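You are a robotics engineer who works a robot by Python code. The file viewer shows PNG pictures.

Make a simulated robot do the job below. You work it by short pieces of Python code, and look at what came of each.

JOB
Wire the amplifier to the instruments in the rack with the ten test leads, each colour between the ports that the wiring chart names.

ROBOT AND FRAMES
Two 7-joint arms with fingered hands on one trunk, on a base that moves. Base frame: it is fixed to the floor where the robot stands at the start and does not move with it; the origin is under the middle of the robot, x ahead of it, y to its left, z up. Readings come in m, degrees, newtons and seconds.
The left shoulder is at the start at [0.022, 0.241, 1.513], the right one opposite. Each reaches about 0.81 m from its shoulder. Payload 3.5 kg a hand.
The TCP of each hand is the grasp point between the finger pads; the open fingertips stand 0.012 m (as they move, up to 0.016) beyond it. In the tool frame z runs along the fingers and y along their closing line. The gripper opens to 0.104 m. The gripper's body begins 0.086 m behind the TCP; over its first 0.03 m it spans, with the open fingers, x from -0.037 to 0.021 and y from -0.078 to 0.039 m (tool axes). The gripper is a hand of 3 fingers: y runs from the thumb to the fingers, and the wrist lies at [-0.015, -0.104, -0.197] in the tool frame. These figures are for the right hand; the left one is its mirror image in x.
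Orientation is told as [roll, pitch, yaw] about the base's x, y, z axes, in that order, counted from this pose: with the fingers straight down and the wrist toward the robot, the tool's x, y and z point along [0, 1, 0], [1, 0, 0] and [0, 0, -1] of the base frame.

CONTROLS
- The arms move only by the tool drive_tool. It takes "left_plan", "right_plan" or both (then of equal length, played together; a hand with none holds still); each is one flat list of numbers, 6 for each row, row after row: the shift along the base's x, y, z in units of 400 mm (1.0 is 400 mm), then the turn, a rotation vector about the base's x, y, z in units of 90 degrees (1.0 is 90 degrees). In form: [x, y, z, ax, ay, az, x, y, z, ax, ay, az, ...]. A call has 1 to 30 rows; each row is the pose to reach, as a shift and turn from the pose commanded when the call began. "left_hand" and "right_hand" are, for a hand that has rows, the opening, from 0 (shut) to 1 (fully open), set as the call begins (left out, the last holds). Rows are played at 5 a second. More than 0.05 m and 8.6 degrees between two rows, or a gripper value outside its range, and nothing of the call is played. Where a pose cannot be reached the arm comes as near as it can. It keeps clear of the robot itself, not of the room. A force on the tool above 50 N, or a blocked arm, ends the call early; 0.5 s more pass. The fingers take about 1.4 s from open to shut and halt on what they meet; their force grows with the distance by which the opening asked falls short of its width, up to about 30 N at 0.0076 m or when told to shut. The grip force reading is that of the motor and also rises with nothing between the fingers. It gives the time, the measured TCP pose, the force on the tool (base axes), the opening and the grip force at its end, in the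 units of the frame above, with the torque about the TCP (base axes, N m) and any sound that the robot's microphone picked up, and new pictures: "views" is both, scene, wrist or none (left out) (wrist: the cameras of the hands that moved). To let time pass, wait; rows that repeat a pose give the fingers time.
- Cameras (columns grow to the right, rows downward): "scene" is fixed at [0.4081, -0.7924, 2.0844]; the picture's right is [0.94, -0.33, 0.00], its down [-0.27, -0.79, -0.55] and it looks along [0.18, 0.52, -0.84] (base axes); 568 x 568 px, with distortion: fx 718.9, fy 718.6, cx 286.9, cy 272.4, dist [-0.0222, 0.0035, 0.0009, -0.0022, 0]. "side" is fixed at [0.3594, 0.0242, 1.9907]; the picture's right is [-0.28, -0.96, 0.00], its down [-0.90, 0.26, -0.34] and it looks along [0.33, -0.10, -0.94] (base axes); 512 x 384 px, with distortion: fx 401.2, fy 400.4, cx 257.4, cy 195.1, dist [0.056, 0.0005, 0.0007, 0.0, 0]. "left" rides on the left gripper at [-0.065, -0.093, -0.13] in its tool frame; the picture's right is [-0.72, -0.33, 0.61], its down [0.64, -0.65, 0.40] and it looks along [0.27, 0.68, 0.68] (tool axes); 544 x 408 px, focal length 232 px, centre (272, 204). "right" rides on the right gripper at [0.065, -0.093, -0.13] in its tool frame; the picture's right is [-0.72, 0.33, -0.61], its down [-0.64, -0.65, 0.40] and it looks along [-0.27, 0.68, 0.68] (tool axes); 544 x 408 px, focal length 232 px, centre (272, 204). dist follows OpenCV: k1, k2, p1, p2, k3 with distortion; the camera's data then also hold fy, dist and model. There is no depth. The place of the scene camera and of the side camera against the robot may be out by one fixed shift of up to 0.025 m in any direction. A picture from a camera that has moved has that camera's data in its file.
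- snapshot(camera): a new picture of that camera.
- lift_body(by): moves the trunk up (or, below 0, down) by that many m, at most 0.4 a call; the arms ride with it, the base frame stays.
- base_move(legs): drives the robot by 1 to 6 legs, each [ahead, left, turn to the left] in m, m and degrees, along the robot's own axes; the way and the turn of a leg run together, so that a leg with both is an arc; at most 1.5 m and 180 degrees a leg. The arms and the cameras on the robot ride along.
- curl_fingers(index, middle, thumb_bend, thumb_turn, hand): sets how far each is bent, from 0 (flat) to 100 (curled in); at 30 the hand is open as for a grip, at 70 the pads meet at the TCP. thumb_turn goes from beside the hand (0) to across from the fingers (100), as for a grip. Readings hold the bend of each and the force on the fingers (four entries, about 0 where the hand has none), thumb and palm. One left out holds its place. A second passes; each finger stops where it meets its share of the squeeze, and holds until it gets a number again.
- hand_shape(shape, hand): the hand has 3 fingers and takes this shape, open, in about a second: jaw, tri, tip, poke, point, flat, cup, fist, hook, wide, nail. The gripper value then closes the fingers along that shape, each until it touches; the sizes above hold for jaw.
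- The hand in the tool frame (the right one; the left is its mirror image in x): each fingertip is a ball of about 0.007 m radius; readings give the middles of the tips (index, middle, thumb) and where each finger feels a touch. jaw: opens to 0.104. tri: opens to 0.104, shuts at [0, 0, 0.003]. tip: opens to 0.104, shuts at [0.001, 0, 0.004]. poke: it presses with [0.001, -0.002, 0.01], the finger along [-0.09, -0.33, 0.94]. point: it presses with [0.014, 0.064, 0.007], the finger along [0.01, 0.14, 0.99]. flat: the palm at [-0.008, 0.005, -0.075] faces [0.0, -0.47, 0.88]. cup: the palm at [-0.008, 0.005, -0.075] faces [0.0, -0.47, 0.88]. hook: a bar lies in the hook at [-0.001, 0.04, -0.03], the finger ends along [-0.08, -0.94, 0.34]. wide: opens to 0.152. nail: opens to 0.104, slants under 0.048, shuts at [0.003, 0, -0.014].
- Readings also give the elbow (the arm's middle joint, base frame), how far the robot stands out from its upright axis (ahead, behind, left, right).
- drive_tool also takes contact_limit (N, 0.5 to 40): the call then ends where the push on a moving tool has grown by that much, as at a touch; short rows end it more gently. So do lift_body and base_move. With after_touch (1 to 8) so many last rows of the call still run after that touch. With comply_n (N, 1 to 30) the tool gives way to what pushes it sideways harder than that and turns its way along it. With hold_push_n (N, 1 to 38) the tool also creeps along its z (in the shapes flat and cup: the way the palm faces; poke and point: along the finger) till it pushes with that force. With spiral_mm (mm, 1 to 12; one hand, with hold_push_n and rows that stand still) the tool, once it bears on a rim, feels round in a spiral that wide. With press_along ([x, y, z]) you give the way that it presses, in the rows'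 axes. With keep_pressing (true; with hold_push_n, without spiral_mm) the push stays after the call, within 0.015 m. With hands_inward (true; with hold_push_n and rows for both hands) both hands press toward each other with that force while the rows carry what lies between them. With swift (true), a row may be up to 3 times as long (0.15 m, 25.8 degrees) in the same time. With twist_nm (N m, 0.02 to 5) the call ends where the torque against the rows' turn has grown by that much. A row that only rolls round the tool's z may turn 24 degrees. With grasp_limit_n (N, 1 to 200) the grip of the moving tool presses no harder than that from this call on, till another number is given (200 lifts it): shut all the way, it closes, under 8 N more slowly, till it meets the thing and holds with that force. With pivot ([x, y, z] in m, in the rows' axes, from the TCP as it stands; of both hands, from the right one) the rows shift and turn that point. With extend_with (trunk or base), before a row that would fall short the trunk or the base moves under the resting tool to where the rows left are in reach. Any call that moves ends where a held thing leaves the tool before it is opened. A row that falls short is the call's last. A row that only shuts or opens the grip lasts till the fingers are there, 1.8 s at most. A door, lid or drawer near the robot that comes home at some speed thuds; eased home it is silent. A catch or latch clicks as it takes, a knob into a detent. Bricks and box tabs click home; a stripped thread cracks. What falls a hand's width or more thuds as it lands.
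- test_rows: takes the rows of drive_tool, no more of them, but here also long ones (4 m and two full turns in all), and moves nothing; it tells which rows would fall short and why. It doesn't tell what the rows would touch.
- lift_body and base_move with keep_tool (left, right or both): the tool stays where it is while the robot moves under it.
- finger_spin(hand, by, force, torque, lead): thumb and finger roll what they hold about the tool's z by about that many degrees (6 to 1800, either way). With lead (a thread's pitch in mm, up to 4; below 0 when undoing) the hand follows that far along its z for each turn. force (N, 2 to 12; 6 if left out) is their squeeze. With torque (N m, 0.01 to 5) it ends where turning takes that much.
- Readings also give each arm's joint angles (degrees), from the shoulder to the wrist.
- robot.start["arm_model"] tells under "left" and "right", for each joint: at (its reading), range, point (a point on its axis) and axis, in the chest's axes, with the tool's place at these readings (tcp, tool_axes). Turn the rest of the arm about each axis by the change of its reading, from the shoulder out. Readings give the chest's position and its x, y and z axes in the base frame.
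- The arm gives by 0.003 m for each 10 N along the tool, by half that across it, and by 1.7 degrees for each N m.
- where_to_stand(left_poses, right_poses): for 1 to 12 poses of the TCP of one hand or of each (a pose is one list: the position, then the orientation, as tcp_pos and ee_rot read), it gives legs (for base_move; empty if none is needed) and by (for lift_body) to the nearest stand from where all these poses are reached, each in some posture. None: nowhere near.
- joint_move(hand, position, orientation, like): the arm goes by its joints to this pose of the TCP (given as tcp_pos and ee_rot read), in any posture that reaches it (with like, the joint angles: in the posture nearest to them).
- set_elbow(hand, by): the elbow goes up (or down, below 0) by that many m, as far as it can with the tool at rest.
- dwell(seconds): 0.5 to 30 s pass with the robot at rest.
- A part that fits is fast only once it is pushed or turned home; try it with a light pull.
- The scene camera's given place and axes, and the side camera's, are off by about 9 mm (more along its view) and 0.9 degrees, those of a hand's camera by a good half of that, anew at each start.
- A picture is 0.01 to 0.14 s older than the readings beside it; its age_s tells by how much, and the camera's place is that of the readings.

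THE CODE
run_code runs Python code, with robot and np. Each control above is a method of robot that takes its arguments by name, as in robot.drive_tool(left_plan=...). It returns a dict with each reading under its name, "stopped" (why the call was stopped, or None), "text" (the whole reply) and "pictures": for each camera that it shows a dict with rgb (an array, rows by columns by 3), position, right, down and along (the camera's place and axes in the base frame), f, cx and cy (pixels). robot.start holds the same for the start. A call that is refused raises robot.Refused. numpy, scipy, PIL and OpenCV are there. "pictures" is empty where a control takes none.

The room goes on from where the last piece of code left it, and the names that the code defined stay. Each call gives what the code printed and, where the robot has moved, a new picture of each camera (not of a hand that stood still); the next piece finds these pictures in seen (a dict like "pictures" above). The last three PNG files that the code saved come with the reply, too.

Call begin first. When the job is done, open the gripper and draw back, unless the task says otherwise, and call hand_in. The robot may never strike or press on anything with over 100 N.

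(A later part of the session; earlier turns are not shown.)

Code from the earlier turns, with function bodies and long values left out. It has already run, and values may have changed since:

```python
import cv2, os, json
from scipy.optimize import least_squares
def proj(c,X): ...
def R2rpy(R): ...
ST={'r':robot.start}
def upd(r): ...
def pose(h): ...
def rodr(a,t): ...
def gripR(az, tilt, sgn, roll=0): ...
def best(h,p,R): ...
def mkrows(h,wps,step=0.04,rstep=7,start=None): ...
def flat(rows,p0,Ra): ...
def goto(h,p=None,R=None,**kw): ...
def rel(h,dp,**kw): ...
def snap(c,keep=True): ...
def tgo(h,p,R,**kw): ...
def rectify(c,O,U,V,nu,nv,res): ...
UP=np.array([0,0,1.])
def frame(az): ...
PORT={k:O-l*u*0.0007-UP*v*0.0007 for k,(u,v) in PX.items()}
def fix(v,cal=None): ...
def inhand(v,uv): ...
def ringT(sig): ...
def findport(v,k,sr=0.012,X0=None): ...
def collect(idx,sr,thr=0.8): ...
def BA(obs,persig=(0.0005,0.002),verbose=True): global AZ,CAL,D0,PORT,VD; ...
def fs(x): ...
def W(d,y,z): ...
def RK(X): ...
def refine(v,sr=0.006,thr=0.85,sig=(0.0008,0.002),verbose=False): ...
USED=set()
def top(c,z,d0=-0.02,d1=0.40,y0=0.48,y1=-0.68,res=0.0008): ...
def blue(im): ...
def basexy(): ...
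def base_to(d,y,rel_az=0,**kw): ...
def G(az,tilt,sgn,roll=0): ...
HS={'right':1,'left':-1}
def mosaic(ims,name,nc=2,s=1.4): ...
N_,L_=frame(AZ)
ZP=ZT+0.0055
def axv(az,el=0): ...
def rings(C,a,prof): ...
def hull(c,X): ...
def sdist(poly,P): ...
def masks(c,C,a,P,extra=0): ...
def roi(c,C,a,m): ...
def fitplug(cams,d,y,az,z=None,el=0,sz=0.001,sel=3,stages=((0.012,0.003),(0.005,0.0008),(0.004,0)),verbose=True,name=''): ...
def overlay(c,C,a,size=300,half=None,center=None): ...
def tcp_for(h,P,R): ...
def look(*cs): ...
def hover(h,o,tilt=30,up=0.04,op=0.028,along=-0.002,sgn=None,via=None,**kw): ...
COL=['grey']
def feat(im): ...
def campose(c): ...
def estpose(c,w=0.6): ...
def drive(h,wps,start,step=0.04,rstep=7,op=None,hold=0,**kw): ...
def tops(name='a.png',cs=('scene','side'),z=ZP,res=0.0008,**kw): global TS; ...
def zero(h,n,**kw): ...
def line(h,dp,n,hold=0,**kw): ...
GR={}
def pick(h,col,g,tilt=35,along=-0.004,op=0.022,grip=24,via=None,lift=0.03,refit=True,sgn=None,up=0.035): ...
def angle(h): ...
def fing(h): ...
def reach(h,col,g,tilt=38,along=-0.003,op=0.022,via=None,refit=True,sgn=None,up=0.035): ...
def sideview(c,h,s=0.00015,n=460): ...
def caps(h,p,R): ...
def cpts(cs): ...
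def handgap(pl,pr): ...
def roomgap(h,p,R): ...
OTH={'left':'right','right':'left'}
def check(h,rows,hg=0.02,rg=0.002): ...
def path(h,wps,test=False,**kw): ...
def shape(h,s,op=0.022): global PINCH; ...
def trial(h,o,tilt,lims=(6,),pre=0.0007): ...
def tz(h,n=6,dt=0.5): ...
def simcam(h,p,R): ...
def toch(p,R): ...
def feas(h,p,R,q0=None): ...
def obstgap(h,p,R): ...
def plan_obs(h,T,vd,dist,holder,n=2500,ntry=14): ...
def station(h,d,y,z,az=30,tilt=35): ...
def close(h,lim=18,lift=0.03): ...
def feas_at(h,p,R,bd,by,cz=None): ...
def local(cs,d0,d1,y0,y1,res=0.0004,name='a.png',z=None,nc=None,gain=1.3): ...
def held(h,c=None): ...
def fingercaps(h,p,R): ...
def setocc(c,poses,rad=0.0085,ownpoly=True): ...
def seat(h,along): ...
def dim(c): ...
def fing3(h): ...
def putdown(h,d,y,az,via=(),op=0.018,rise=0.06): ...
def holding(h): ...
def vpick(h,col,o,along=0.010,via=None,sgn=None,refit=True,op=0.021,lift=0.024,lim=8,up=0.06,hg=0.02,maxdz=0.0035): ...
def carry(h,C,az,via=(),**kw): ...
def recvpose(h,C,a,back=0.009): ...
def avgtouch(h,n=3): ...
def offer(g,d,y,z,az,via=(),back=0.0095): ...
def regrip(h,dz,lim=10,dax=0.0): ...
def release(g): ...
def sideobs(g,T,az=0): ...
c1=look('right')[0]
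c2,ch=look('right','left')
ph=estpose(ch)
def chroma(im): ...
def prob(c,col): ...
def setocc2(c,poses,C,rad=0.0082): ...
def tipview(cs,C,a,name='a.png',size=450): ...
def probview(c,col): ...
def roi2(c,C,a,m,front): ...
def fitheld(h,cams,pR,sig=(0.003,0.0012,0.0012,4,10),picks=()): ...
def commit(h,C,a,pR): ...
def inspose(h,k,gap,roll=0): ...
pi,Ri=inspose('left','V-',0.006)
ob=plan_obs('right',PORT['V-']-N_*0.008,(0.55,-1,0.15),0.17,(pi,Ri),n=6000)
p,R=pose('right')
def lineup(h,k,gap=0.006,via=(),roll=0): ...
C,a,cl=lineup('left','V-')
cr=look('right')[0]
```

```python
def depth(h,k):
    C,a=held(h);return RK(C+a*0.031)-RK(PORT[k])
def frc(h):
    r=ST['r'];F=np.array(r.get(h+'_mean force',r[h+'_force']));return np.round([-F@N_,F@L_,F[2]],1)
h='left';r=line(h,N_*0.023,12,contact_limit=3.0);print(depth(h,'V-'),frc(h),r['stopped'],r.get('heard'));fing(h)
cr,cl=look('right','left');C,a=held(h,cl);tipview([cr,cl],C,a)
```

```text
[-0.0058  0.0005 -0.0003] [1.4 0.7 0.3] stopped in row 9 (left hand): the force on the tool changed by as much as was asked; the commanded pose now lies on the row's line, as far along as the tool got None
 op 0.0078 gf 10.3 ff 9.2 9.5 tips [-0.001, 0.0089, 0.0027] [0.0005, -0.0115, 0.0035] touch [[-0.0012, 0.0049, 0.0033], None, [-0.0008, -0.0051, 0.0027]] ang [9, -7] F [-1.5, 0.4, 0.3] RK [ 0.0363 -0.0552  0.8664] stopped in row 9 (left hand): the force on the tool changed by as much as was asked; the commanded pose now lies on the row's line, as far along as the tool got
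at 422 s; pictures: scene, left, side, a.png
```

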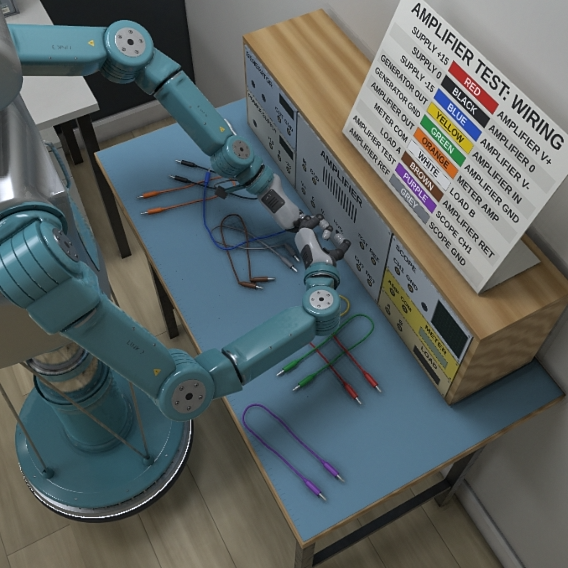

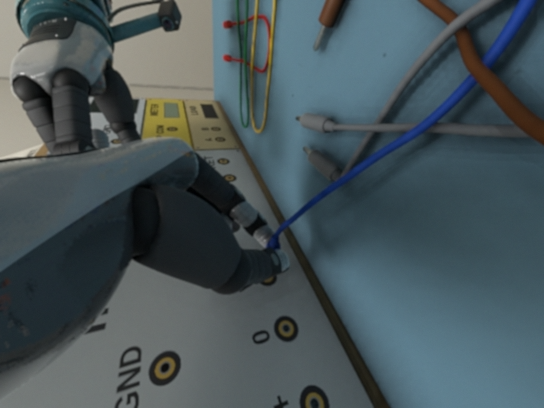

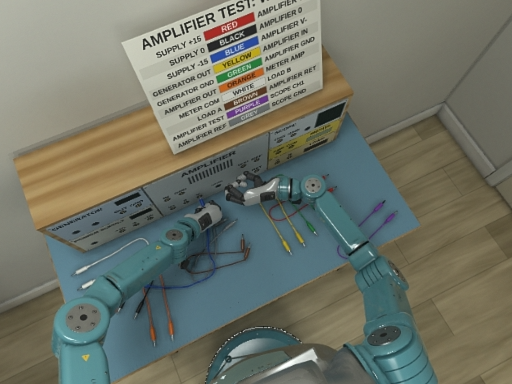

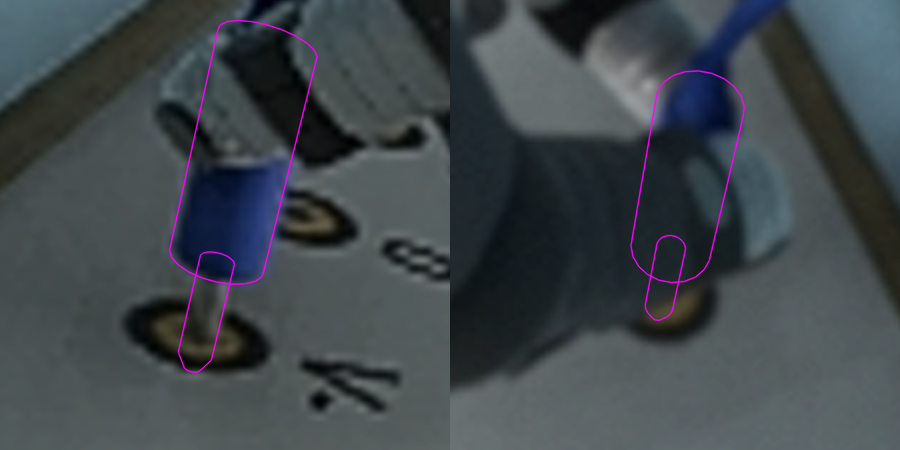

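```python
zero(h,2,left_hand=0,grasp_limit_n=16);fing(h)
for i in range(8):
    r=line(h,N_*0.002,1,hold=2);F=frc(h);print(depth(h,'V-'),F,r['stopped'],r.get('heard'),r[h+'_finger forces'][0],r.get(h+'_touch'))
    if F[0]>13 or r.get('heard') or depth(h,'V-')[0]<-0.0185:break
cr,cl=look('right','left');C,a=held(h,cl);tipview([cr,cl],C,a)
```

```text
op 0.0084 gf 15.5 ff 13.8 14.0 tips [-0.001, 0.0089, 0.0027] [0.0, -0.0106, 0.0019] touch [[-0.0013, 0.0047, 0.0024], None, [-0.001, -0.0056, 0.0031]] ang [-4, 13] F [-0.13, 0.01, -0.22] RK [ 0.0362 -0.0553  0.8662]  
[-0.0058  0.0004 -0.0008] [ 3.   0.3 -0.2] None None 13.8 [[-0.0005, 0.0056, 0.0028], None, [-0.001, -0.0052, 0.0032]]
[-0.0071 -0.0003 -0.0016] [ 2.7  0.7 -0.1] None None 13.8 [[-0.0009, 0.0042, 0.0034], None, [-0.0011, -0.0062, 0.0028]]
[-0.0096 -0.0005 -0.0006] [ 3.1  0.8 -0.3] None None 13.9 [[-0.0018, 0.0055, 0.0028], None, [-0.001, -0.0046, 0.0036]]
[-0.0108 -0.0006 -0.0001] [4.5 0.9 0.3] None None 13.8 [[-0.0011, 0.0055, 0.0029], None, [-0.0003, -0.0046, 0.0024]]
[-0.0124 -0.0022 -0.    ] [6.1 1.  0.4] None None 14.1 [[-0.0015, 0.0034, 0.0035], None, [-0.002, -0.0058, 0.0024]]
[-0.0128 -0.0006 -0.0023] [8.2 1.5 1.3] None None 14.3 [[-0.0011, 0.0058, 0.0029], None, [-0.0011, -0.0049, 0.0031]]
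[-0.0139 -0.0023 -0.0016] [10.4  2.2  1. ] None None 14.4 [[-0.0003, 0.0047, 0.0039], None, [-0.0016, -0.0048, 0.0025]]
[-0.0139 -0.003  -0.0008] [12.9  2.6  1.4] None None 14.7 [[-0.0012, 0.0049, 0.0037], None, [-0.0018, -0.0052, 0.0032]]
at 429 s; pictures: scene, left, side, a.png
```

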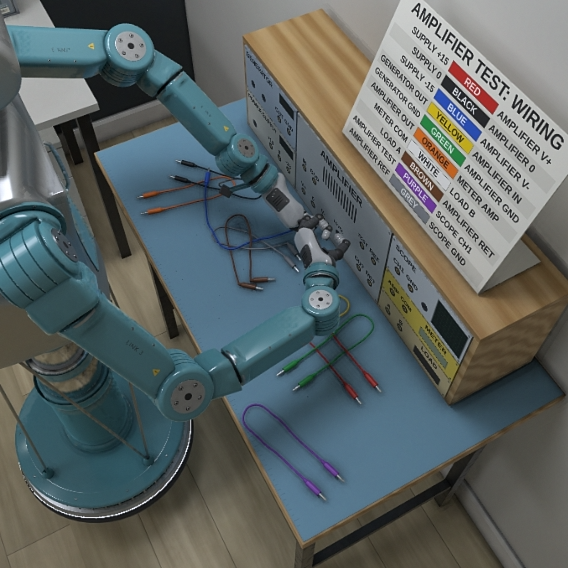

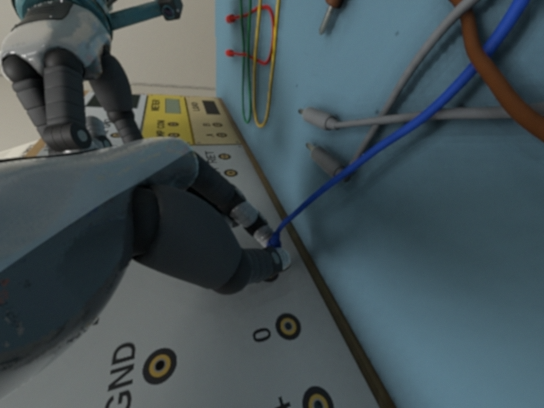

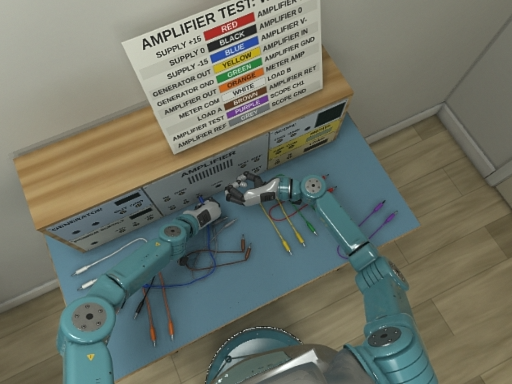

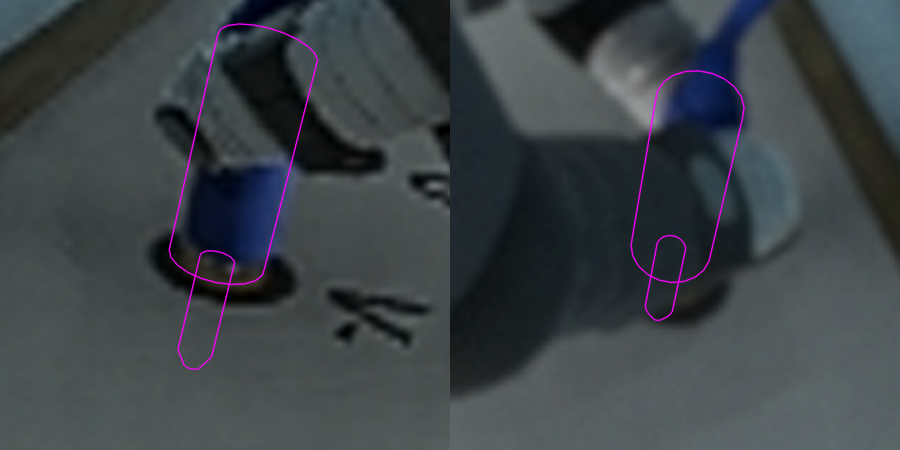

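```python
for i in range(8):
    r=line(h,-N_*0.0015,1,hold=2);F=frc(h);print(depth(h,'V-'),F)
    if F[0]<1.2:break
cr,cl=look('right','left');ph=estpose(cl);C,a=held(h,cl)
setocc2(cr,{'left':ph},C);C2,a2=fitheld('left',[cr],ph)
def portview(c,k,size=450,half=0.03,name=None):
    return overlay(c,PORT[k]-N_*0.015,N_,size,half=half*c['f']/np.linalg.norm(PORT[k]-c['position']),center=PORT[k]-N_*0.012)
mosaic([portview(cr,'V-',600,0.022),overlay(cr,C2,a2,600,half=0.022*232/0.26,center=PORT['V-']-N_*0.012)],'a.png',2,1)
```

```text
[-0.0135 -0.0031 -0.0005] [10.5  2.6  0.5]
[-0.0134 -0.0027 -0.0004] [8.8 1.4 0.5]
[-0.0133 -0.0021 -0.0005] [ 6.7  1.  -0.2]
[-0.013  -0.0019 -0.0006] [5.7 1.  0. ]
[-0.0125 -0.0007  0.0003] [3.4 1.2 0.1]
[-0.0125  0.0001  0.0001] [1.4 0.6 0.2]
[-0.0122  0.0003 -0.0001] [-1.1  0.6 -0.3]
held fit [ 0.8 -0.7 -0.2 -3.2 -0. ] [('right', 0.018)] tip [-0.0124 -0.0522  0.8638] az 3.7 el 0.0
at 435 s; pictures: scene, side, a.png
```

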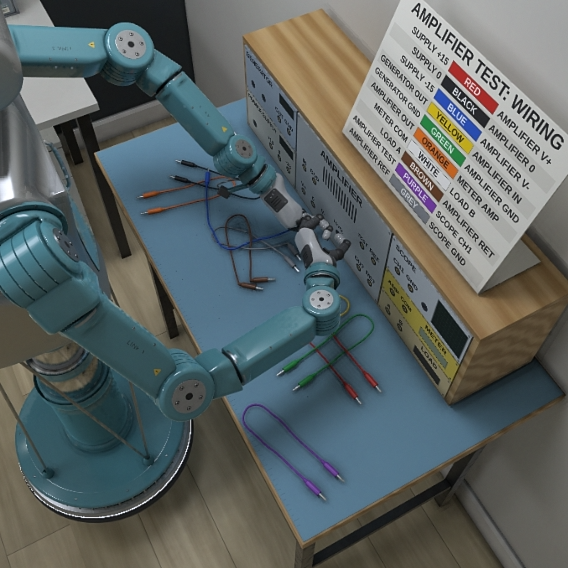

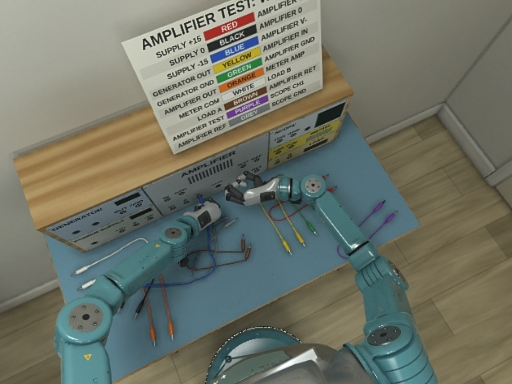

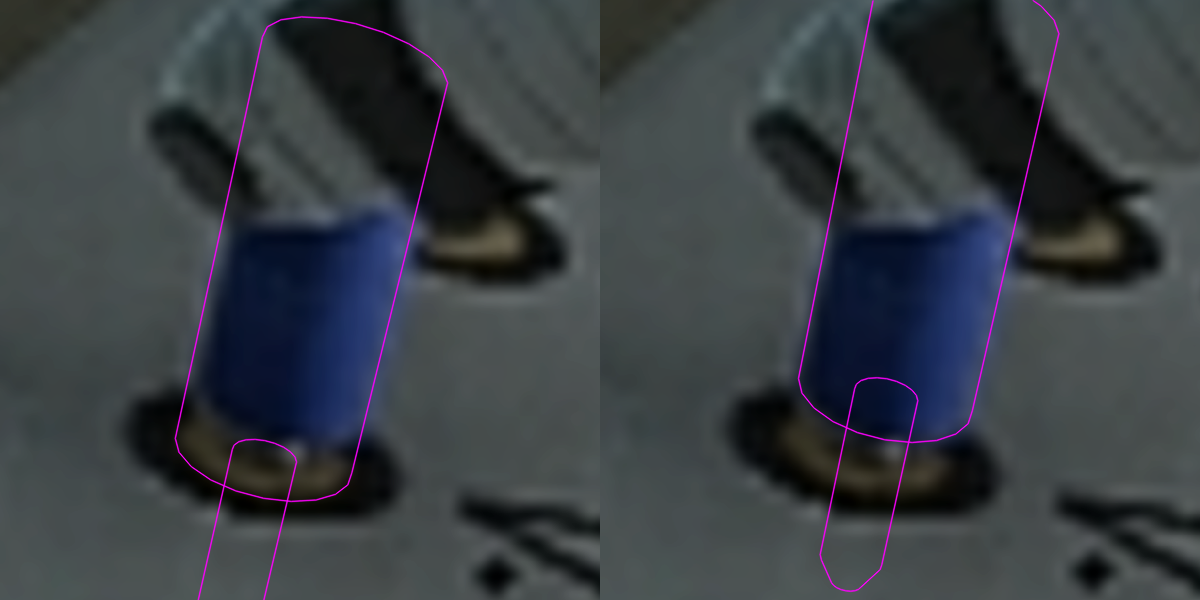

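```python
def rows_rel(h,pts,**kw):
    return upd(robot.drive_tool(**{h+'_plan':[float(x) for p in pts for x in np.r_[np.array(p)/0.4,0,0,0]]},**kw))
zero(h,2,left_hand=0,grasp_limit_n=22)
b=N_*0.010+L_*0.002
pts=[b*0.33,b*0.66,b]+[b+0.0015*(np.cos(t)*L_+np.sin(t)*UP) for t in np.linspace(0,4*np.pi,12)]+[b,b,b]
r=rows_rel(h,pts);print(depth(h,'V-'),frc(h),r.get('heard'));fing(h);ca=look('right')[0]
tot=b.copy()
for i in range(4):
    st=N_*0.002+L_*0.0005;tot+=st
    r=line(h,st,1,hold=2);F=frc(h);print(depth(h,'V-'),F,r.get('heard'),r[h+'_finger forces'][0])
    if F[0]>20:break
cb=look('right')[0]
r=line(h,-tot+N_*0.0015,4,hold=2);print(depth(h,'V-'),frc(h));fing(h)
cc=look('right')[0]
mosaic([portview(c,'V-',450,0.022) for c in(ca,cb,cc)],'a.png',3,1)
```

```text
[-0.0164  0.0003 -0.0023] [7.1 0.1 0.6] snap
 op 0.0065 gf 22.0 ff 20.7 20.8 tips [-0.001, 0.0089, 0.0027] [0.0004, -0.0103, 0.0023] touch [[-0.0016, 0.0051, 0.0029], None, [-0.0003, -0.0048, 0.003]] ang [3, 7] F [-6.98, -1.18, 0.63] RK [ 0.0257 -0.0553  0.8646]  snap
[-0.0177 -0.0008 -0.0021] [8.2 0.1 1. ] None 20.9
[-0.018  -0.0008 -0.0022] [10.7  0.9  1.6] None 21.0
[-0.0176  0.0001 -0.0009] [13.7  1.2  2.2] None 21.2
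[-0.0179 -0.0002 -0.0008] [15.8  0.8  2.4] None 21.8
[-0.0153  0.0019 -0.0011] [-5.  -0.4 -0. ]
 op 0.0066 gf 22.0 ff 18.9 18.3 tips [-0.0011, 0.0088, 0.0038] [0.0011, -0.0086, 0.0026] touch [[0.0002, 0.0057, 0.0032], None, [0.0013, -0.0046, 0.0029]] ang [-11, 4] F [4.98, 0.47, -0.04] RK [ 0.0268 -0.0542  0.8654]
at 444 s; pictures: scene, left, side, a.png
```

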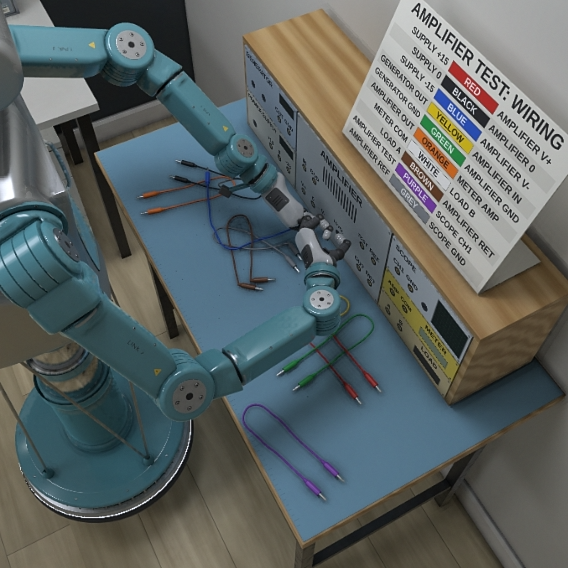

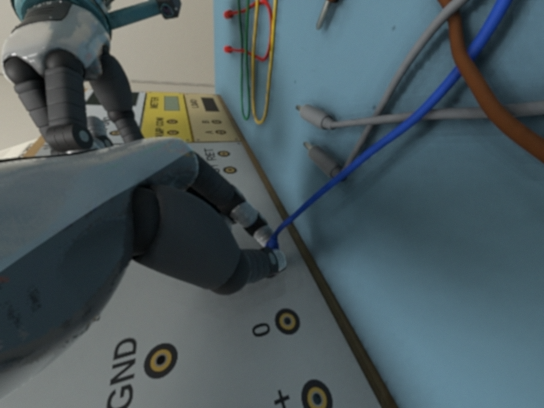

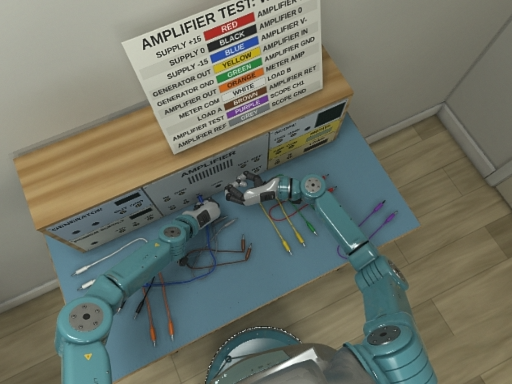

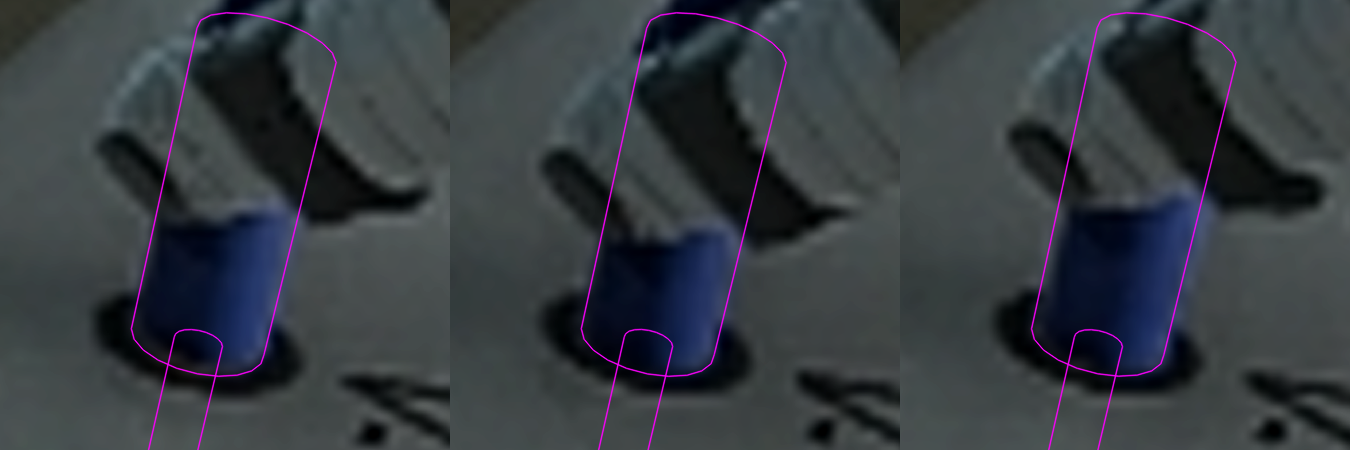

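```python
def letgo(h,k):
    for i in range(4):
        r=zero(h,2);F=frc(h)
        if abs(F[0])<1.5:break
        line(h,-N_*np.clip(F[0]/1400,-0.005,0.005),1)
    zero(h,3,**{h+'_hand':0.019/0.104},grasp_limit_n=10);p,R=pose(h)
    line(h,-R[:,2]*0.02+UP*0.012,2);line(h,-N_*0.03+UP*0.04,2);USED.add(k)
letgo('left','V-')
cr,cl=look('right','left');mosaic([portview(c,'V-',350,0.03) for c in(cr,cl)],'b.png',2,1)
goto('left',W(0.15,0.30,0.98),G(10,40,-1));goto('right',W(0.10,-0.30,1.0),G(5,40,1))
tops(y0=0.4,y1=-0.25,res=0.0006,cs=('side',))
```

```text
at 453 s; pictures: scene, right, left, side, b.png, a.png
```

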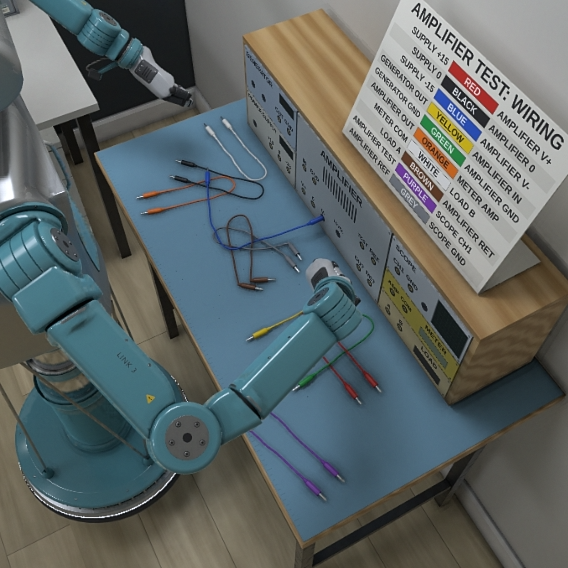

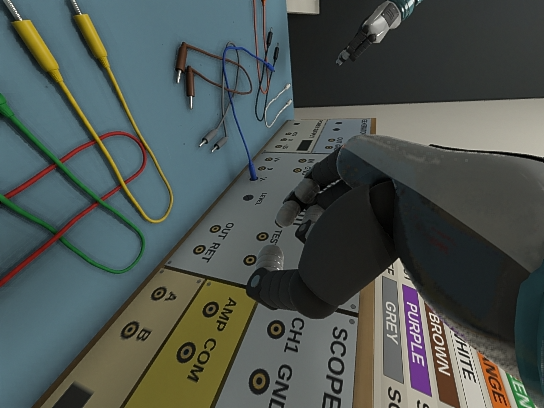

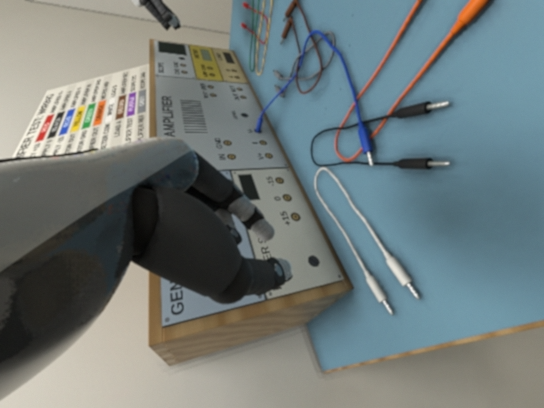

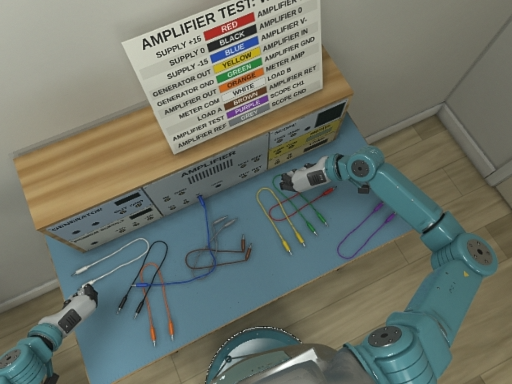

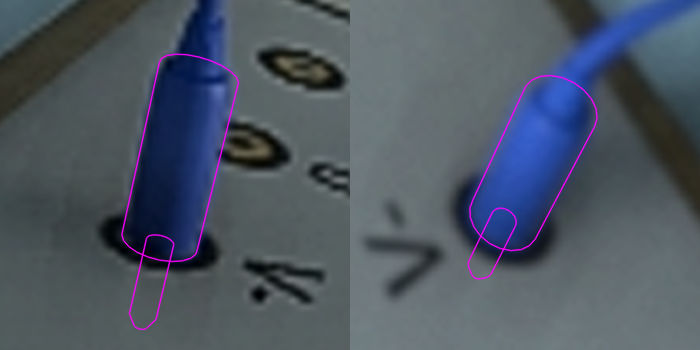

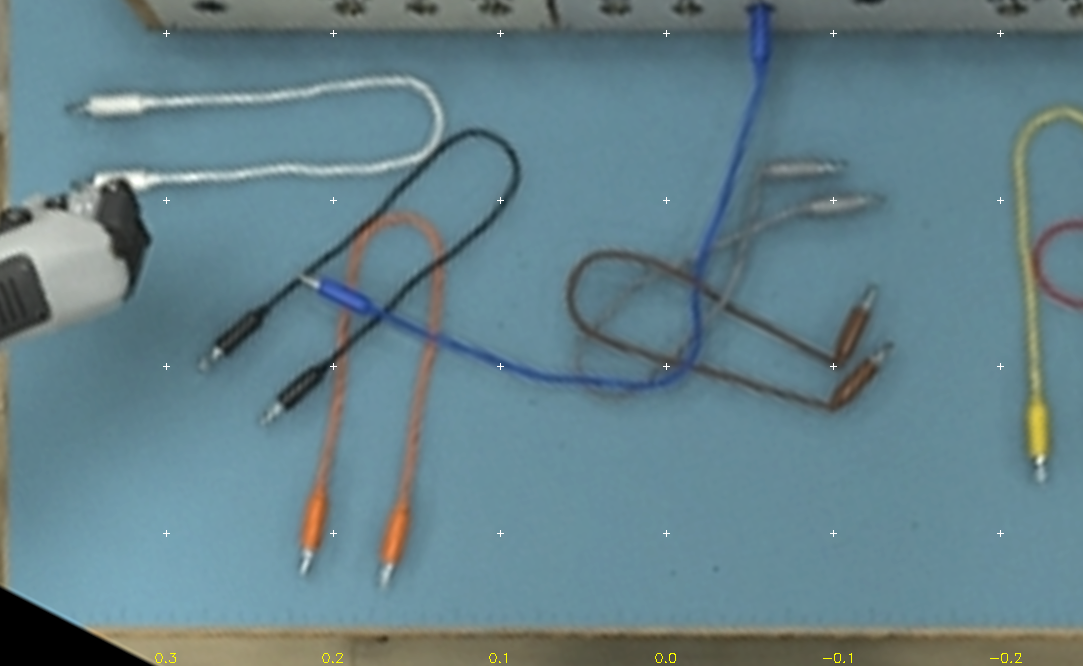

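```python
def offer(g,d,y,z,az,via=(),back=0.0095,bias=-0.0015):
    h=OTH[g];carry(g,W(d,y,z),az,via=via);seat(g,GR[g]['s'])
    C,a=held(g);p,R=recvpose(h,C,a,back)
    path(h,[(p-R[:,2]*0.06,R),(p-R[:,2]*0.035,R)],hg=0.005,op=0.024/0.104)
    cg,ch=look(g,h);pg,ph=estpose(cg),estpose(ch);seat(g,GR[g]['s']);C,a=held(g,cg)
    for c in(cg,ch):setocc2(c,{g:pg,h:ph},C)
    C,a=fitheld(g,[cg,ch] if GR[g]['col'] not in('grey','white','black') else [cg],pg,sig=(0.002,0.001,0.001,3,8))
    ims=[overlay(c,C,a,300) for c in(cg,ch)];mosaic(ims,'o.png',2,1)
    p,R=recvpose(h,C+UP*bias,a,back)
    r=drive(h,[(p-R[:,2]*0.015,R),(p,R)],ph,step=0.008,contact_limit=3.0)
    if r['stopped']:print(r['stopped'])
    r=zero(h,4,**{h+'_hand':0},grasp_limit_n=10)
    if not(holding(h) and holding(g)):fing(h);fing(g);raise RuntimeError('no grip at hand-over')
    t=avgtouch(h,2);ar=R.T@a
    off=((t[0]+t[1])/2-(t[2]+t[3])/2)@(R.T@UP);print('off %.1f'%(off*1000))
    GR[h]=dict(col=GR[g]['col'],sgn=HS[h],a=ar,C=(t[0]+t[1])/2+ar*back,s=-back)
    for i in range(3):
        if abs(off)<0.0007:break
        off=regrip(h,float(np.clip(1.9*off,-0.005,0.005)))
        if off is None or not(holding(h) and holding(g)):fing(h);fing(g);raise RuntimeError('regrip failed')
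    return off
def regrip(h,dz,lim=10,dax=0.0):
    p,R=pose(h);g=GR[h];a=R@g['a']
    zero(h,2,**{h+'_hand':0.017/0.104});line(h,UP*dz+a*dax,1)
    zero(h,4,**{h+'_hand':0},grasp_limit_n=lim)
    t=avgtouch(h,2)
    if t is None:return None
    off=((t[0]+t[1])/2-(t[2]+t[3])/2)@(R.T@UP);print('regrip off %.1f'%(off*1000),ST['r'][h+'_finger forces'][0])
    g['s']+=dax;g['C']=(t[0]+t[1])/2-g['a']*g['s'];return off
def inspect(g,auto=True):
    global IC,IPH
    h=OTH[g];C,a=held(h);s=HS[g]
    ob=plan_obs(g,C+a*0.018,(0.1,-s,0.3),0.15,pose(h),n=3000)
    release(g);c1=look(g)[0];pg1=estpose(c1)
    if ob is None:raise RuntimeError('no side view')
    path(g,[(ob[0]+UP*0.03,ob[1]),ob],hg=0.005);c2,ch=look(g,h);pg2=estpose(c2);ph=estpose(ch,0.75);fing(h)
    C,a=held(h,ch);setocc2(c1,{g:pg1,h:ph},C);setocc2(c2,{g:pg2,h:ph},C);IC=[c1,c2,ch];IPH=ph
    if auto:C,a=fitheld(h,[c1,c2],ph);commit(h,C,a,ph)
    tipview(IC[:2],C,a,'a.png',450);return C,a
def insert(h,k):
    r=line(h,N_*0.022,11,contact_limit=3.0);dp=depth(h,k);print('first touch',dp,frc(h),r.get('heard',''))
    if dp[0]>-0.0025:
        line(h,-N_*0.005,1);raise RuntimeError('pin met the face')
    snap_='snap' in str(r.get('heard',''));side=-HS[h]*L_
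    zero(h,2,**{h+'_hand':0},grasp_limit_n=20)
    for i in range(5):
        if snap_:break
        b=(N_+side*0.12)*(0.012 if i==0 else 0.004);w=0.001 if i==0 else 0.0016
        n=10;pts=[b*min(1,(j+1)/7)+w*(np.cos(j*1.26)*L_+np.sin(j*1.26)*UP) for j in range(n)]+[b,b,b]
        r=rows_rel(h,pts);F=frc(h);print(' push',depth(h,k),F,r.get('heard',''),r['stopped'] or '');snap_='snap' in str(r.get('heard',''))
        if not holding(h):raise RuntimeError('lost while pushing')
        if F[0]>17:break
    if not snap_:raise RuntimeError('no snap')
    if frc(h)[0]<5:line(h,(N_+side*0.12)*0.003,1,hold=2);print(' seat',depth(h,k),frc(h))
def plugin(h,k,via=(),watch=True,roll=0,away=None):
    g=OTH[h];pi=inspose(h,k,0.006,roll);t=path(h,list(via)+[pi,inspose(h,k,-0.02,roll)],test=True)['text']
    if not t.startswith('every row'):raise RuntimeError(t)
    p,R=pose(g);s=HS[g]
    ob=away or (watch and plan_obs(g,PORT[k]-N_*0.008,(0.6,-s,0.25),0.2,pi,n=4000))
    if not ob:ob=(W(0.16,RK(PORT[k])[1]-s*0.25,1.02),G(s*10,40,s))
    path(g,[(p-s*L_*0.04+UP*0.05-N_*0.02,R),ob],hg=0.008)
    C,a,ch=lineup(h,k,via=via,roll=roll);cg=look(g)[0];im=overlay(cg,C,a,350,half=0.03*232/np.linalg.norm(C-cg['position']),center=C+a*0.015);mosaic([im],'b.png',1,1)
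    insert(h,k);letgo(h,k)
    cs=look(g,h);mosaic([im]+[portview(c,k,350,0.03) for c in cs],'b.png',3,1)
goto('left',W(0.15,0.21,0.90),G(65,0,-1));shape('left','nail')
TS=look('left','scene','side');COL[0]='blue';o=fitplug(TS,0.158,0.195,65,z=ZP+0.003,sz=0.003,sel=10)
local(TS[:1],0.09,0.23,0.27,0.11,0.0003,z=0.826)
```

```text
d 0.1594 y 0.1909 z 0.8290 az 65.5 el 3.1 [('left', 0.65), ('scene', 0.65), ('side', 0.68)]
at 459 s; pictures: scene, left, side, a.png
```

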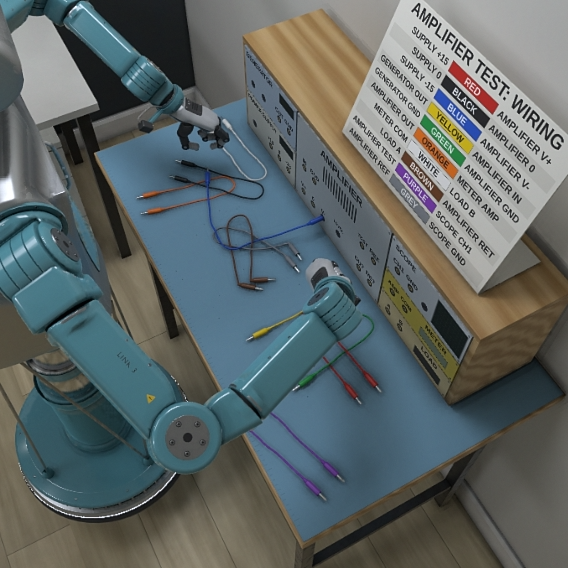

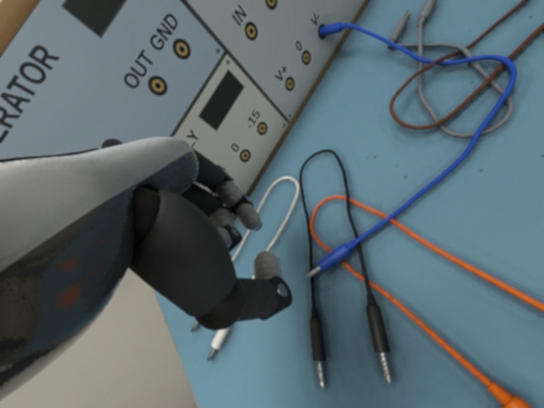

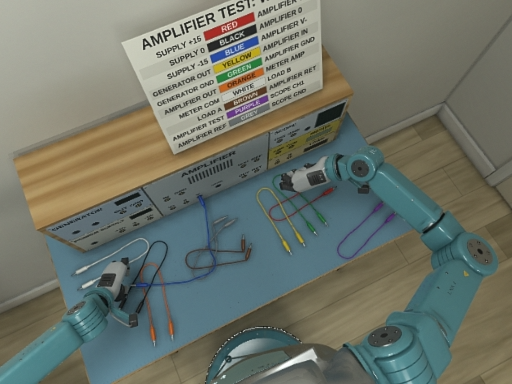

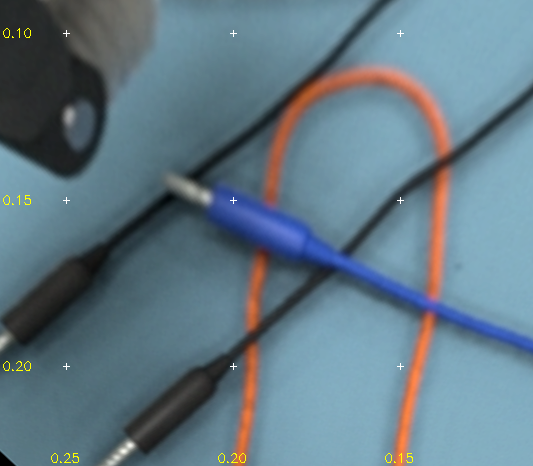

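```python
shape('right','tip',0.024);goto('right',W(0.16,-0.08,0.98),G(15,50,1))
o=vpick('left','blue',o,refit=False,maxdz=0.006)
off=offer('left',0.135,0.09,0.895,20)
C,a=inspect('left')
```

```text
touch dz 0.0019 None True
 op 0.0056 gf 7.2 ff 7.4 7.6 tips [-0.004, 0.008, -0.0146] [-0.0029, -0.0116, -0.0164] touch [[-0.0034, 0.0035, -0.0153], None, [-0.0033, -0.0073, -0.016]] ang [-9, 5] F [-0.5, 0.3, -0.6] RK [0.1534 0.2014 0.8365]  
 op 0.0055 gf 7.3 ff 7.4 7.4 tips [-0.004, 0.008, -0.0146] [-0.0029, -0.0116, -0.0164] touch [[-0.0032, 0.004, -0.0153], None, [-0.0027, -0.0073, -0.016]] ang [-10, 5] F [0.9, 0.2, 0.0] RK [0.122  0.0951 0.885 ]  
held fit [ 2.  -0.5 -0.9  4.4 -1.7] [('left', 0.022), ('right', 0.051)] tip [0.104  0.1004 0.9023] az 15.9 el 1.5
off 1.1
regrip off 1.3 3.8
regrip off -2.3 3.7
regrip off 2.0 7.5
obs [-23.51  44.55  -4.4    0.16 251.58 130.03] marg 51 [0.039  0.1018 0.9209] 267
 op 0.0052 gf 9.9 ff 8.7 8.4 tips [0.001, 0.0071, 0.0038] [0.0002, -0.0111, 0.0013] touch [[0.0003, 0.0029, 0.0033], None, [-0.001, -0.0068, 0.0003]] ang [-7, -13] F [-1.1, -0.3, -0.6] RK [0.1453 0.089  0.9015]  
 op 0.0053 gf 9.8 ff 9.0 8.0 tips [0.001, 0.0071, 0.0038] [0.0, -0.0112, 0.002] touch [[-0.0002, 0.0031, 0.0026], None, [-0.0009, -0.006, 0.0009]] ang [-17, -12] F [-0.8, -1.0, -1.2] RK [0.1453 0.089  0.9014]  
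held fit [-2.6  2.   2.1  0.7  0.7] [('left', 0.023), ('left', 0.03)] tip [0.1069 0.1007 0.9037] az 16.8 el 2.3
at 500 s; pictures: scene, right, left, side, o.png, a.png
```

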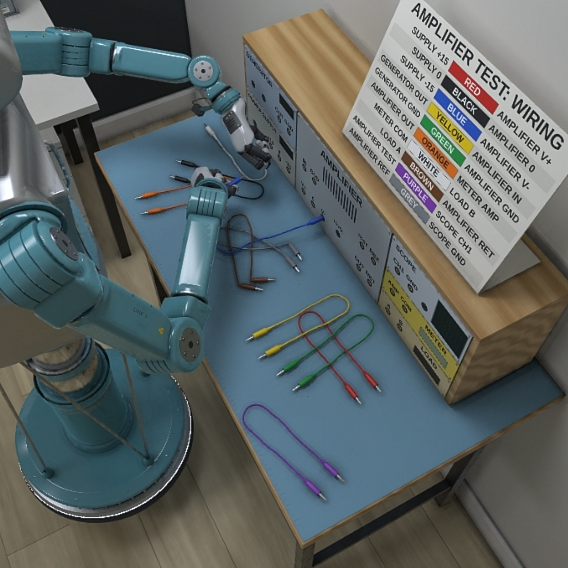

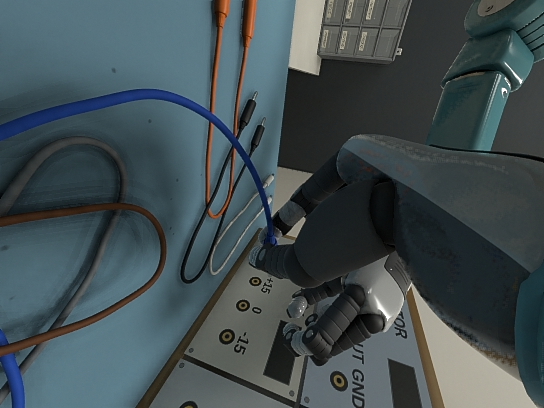

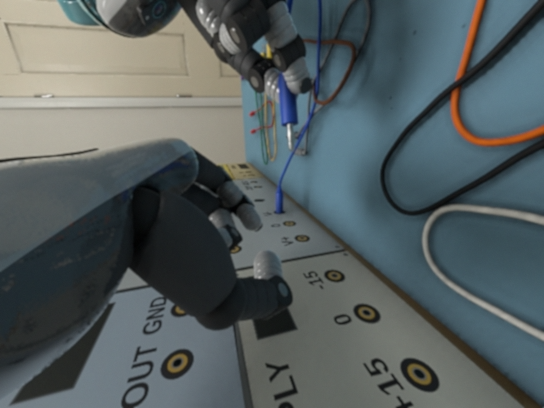

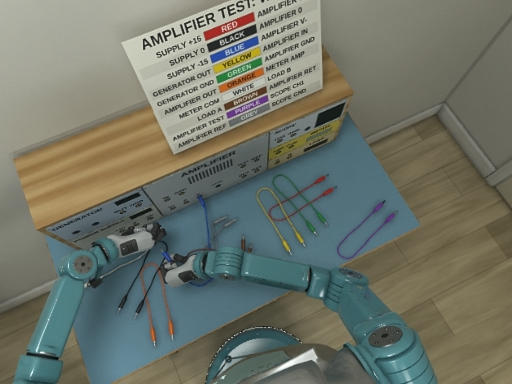

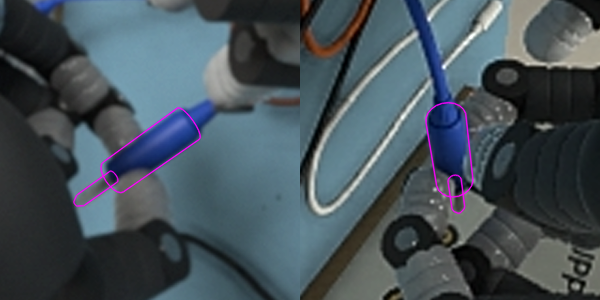

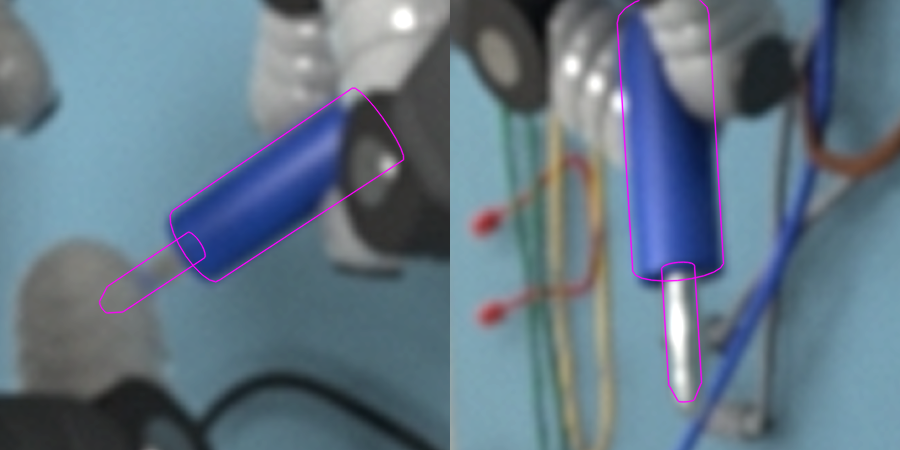

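```python
plugin('right','S-')
```

```text
obs [-34.61  73.45 -31.4    0.2  103.73 258.13] marg 19 [0.0402 0.1367 0.9731] 150
corr [0.0005 0.0015 0.0005]
 op 0.0053 gf 9.7 ff 8.5 8.2 tips [0.001, 0.0071, 0.0038] [-0.0003, -0.0114, 0.0023] touch [[0.0005, 0.0037, 0.0016], None, [-0.0007, -0.0061, 0.0016]] ang [-33, -8] F [-0.6, -0.6, 0.1] RK [0.0445 0.0995 0.8616]  
tip - port [ 0.0061  0.0012 -0.0006]
first touch [-0.0037  0.0019  0.0006] [-0.1 -0.1 -1.7] 
 push [-0.0145  0.0005 -0.0023] [ 5.1 -0.6  0.1]  
Traceback (most recent call last):
  File "code69", line 2, in <module>
    plugin('right','S-')
    ~~~~~~^^^^^^^^^^^^^^
  File "code67", line 64, in plugin
    insert(h,k);letgo(h,k)
    ~~~~~~^^^^^
  File "code67", line 52, in insert
    if not holding(h):raise RuntimeError('lost while pushing')
                      ^^^^^^^^^^^^^^^^^^^^^^^^^^^^^^^^^^^^^^^^
RuntimeError: lost while pushing
at 510 s; pictures: scene, right, left, side, b.png
```

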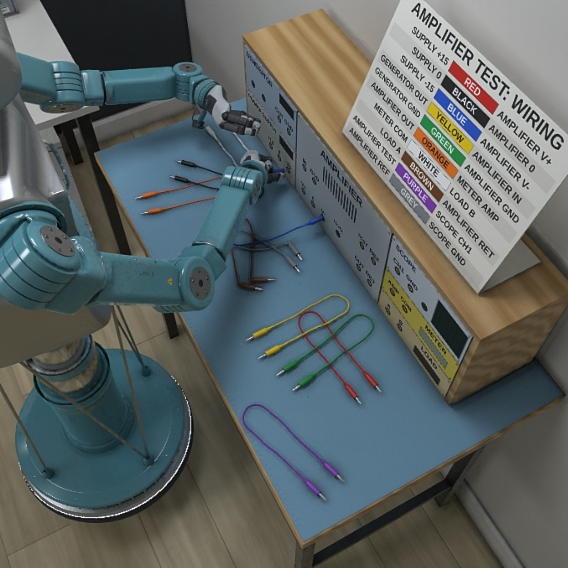

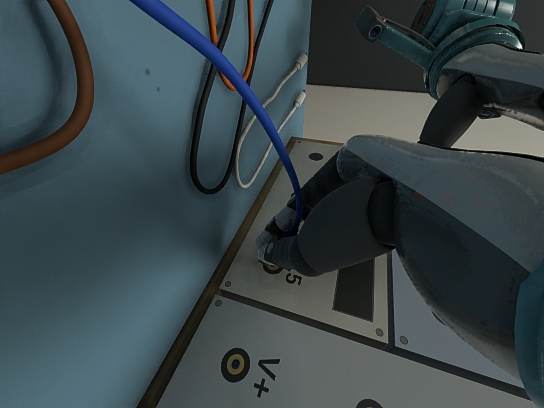

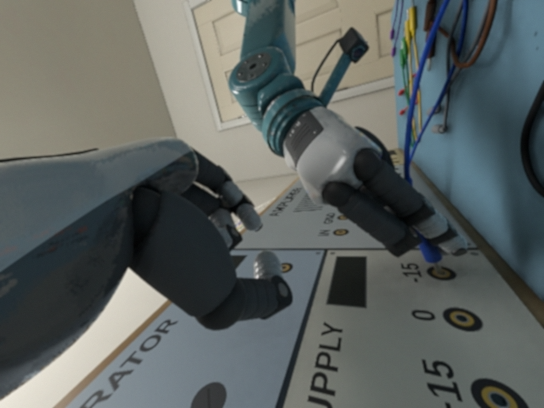

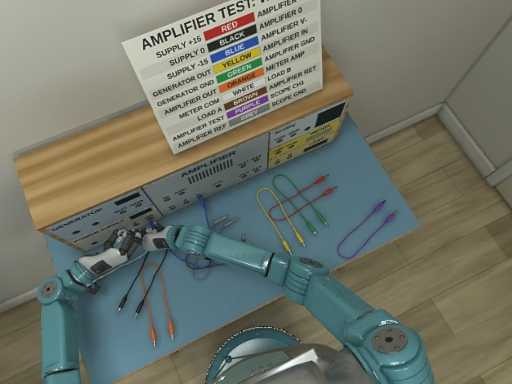

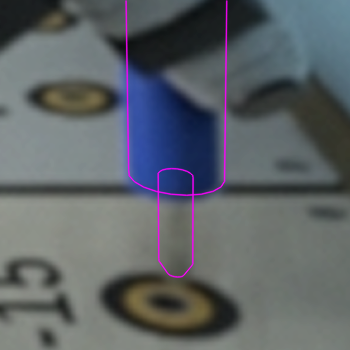

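```python
fing3('right');cl=look('left')[0];mosaic([portview(cl,'S-',600,0.04),overlay(cl,PORT['S-']-N_*0.012,None,600,half=0.04*232/0.2)],'a.png',2,1)
```

```text
t 510.0 op 0.0002 gf 20.5 ff [2.6, 0.0, 0.1, 0.0, 0.2, 0.0] tips [[0.0025, 0.0009, 0.0026], [-0.0094, -0.0031, -0.0589], [-0.0038, -0.005, 0.002]] touch [[0.0006, 0.003, -0.016], None, None] F [-4.89, -1.48, 0.13] RK [0.0251 0.0986 0.8605]
at 510 s; pictures: a.png
```

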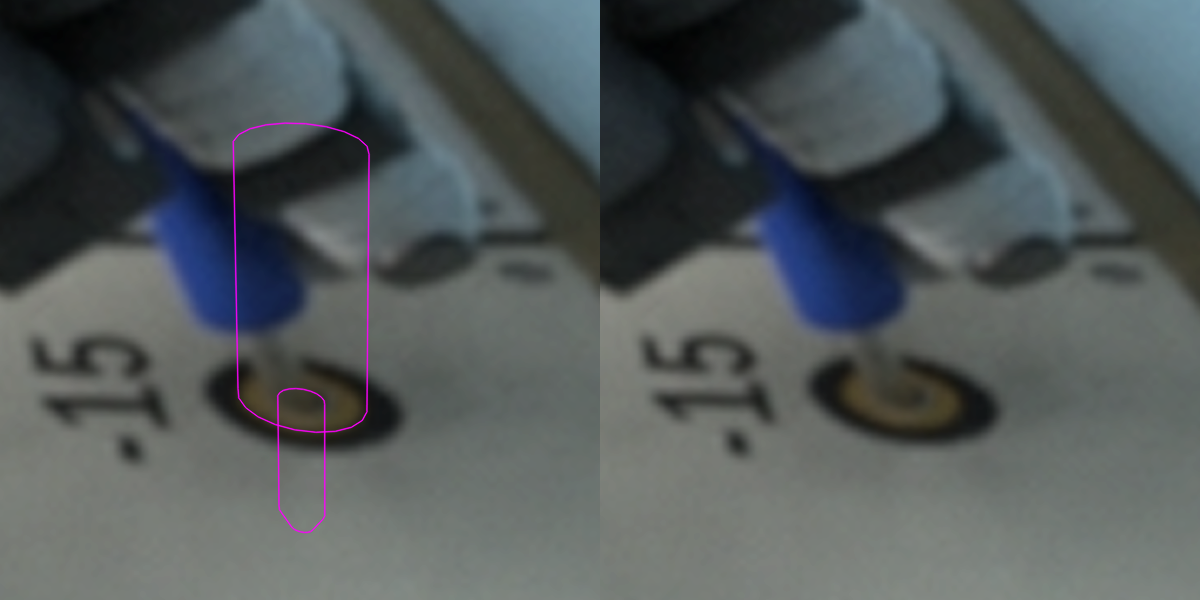

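```python
zero('right',1,right_hand=0,grasp_limit_n=5)
r=line('right',-N_*0.05-UP*0.012,6);fing3('right')
r=line('right',-N_*0.03-UP*0.010,4,contact_limit=3);fing3('right')
cl=look('left')[0];mosaic([overlay(cl,pose('right')[0],None,500,half=0.06*232/0.2)],'a.png',1,1)
```

```text
t 512.1 op 0.0002 gf 3.4 ff [0.0, 0.0, 0.1, 0.1, 0.1, 0.0] tips [[0.0018, -0.0001, 0.0042], [-0.0095, -0.0031, -0.0538], [-0.0035, -0.0082, 0.0042]] touch None F [0.2, -0.4, -0.2] RK [0.0461 0.0982 0.8564] stopped in row 5 (right hand): the held thing left the tool; the commanded pose is now the measured one 
 t 513.8 op 0.0002 gf 2.6 ff [0.0, 0.0, 0.1, 0.0, 0.0, 0.1] tips [[0.0018, -0.0001, 0.0042], [-0.0095, -0.0031, -0.0538], [-0.0035, -0.0082, 0.0042]] touch None F [-0.5, 0.2, 0.4] RK [0.0765 0.098  0.8482]
at 514 s; pictures: scene, right, side, a.png
```

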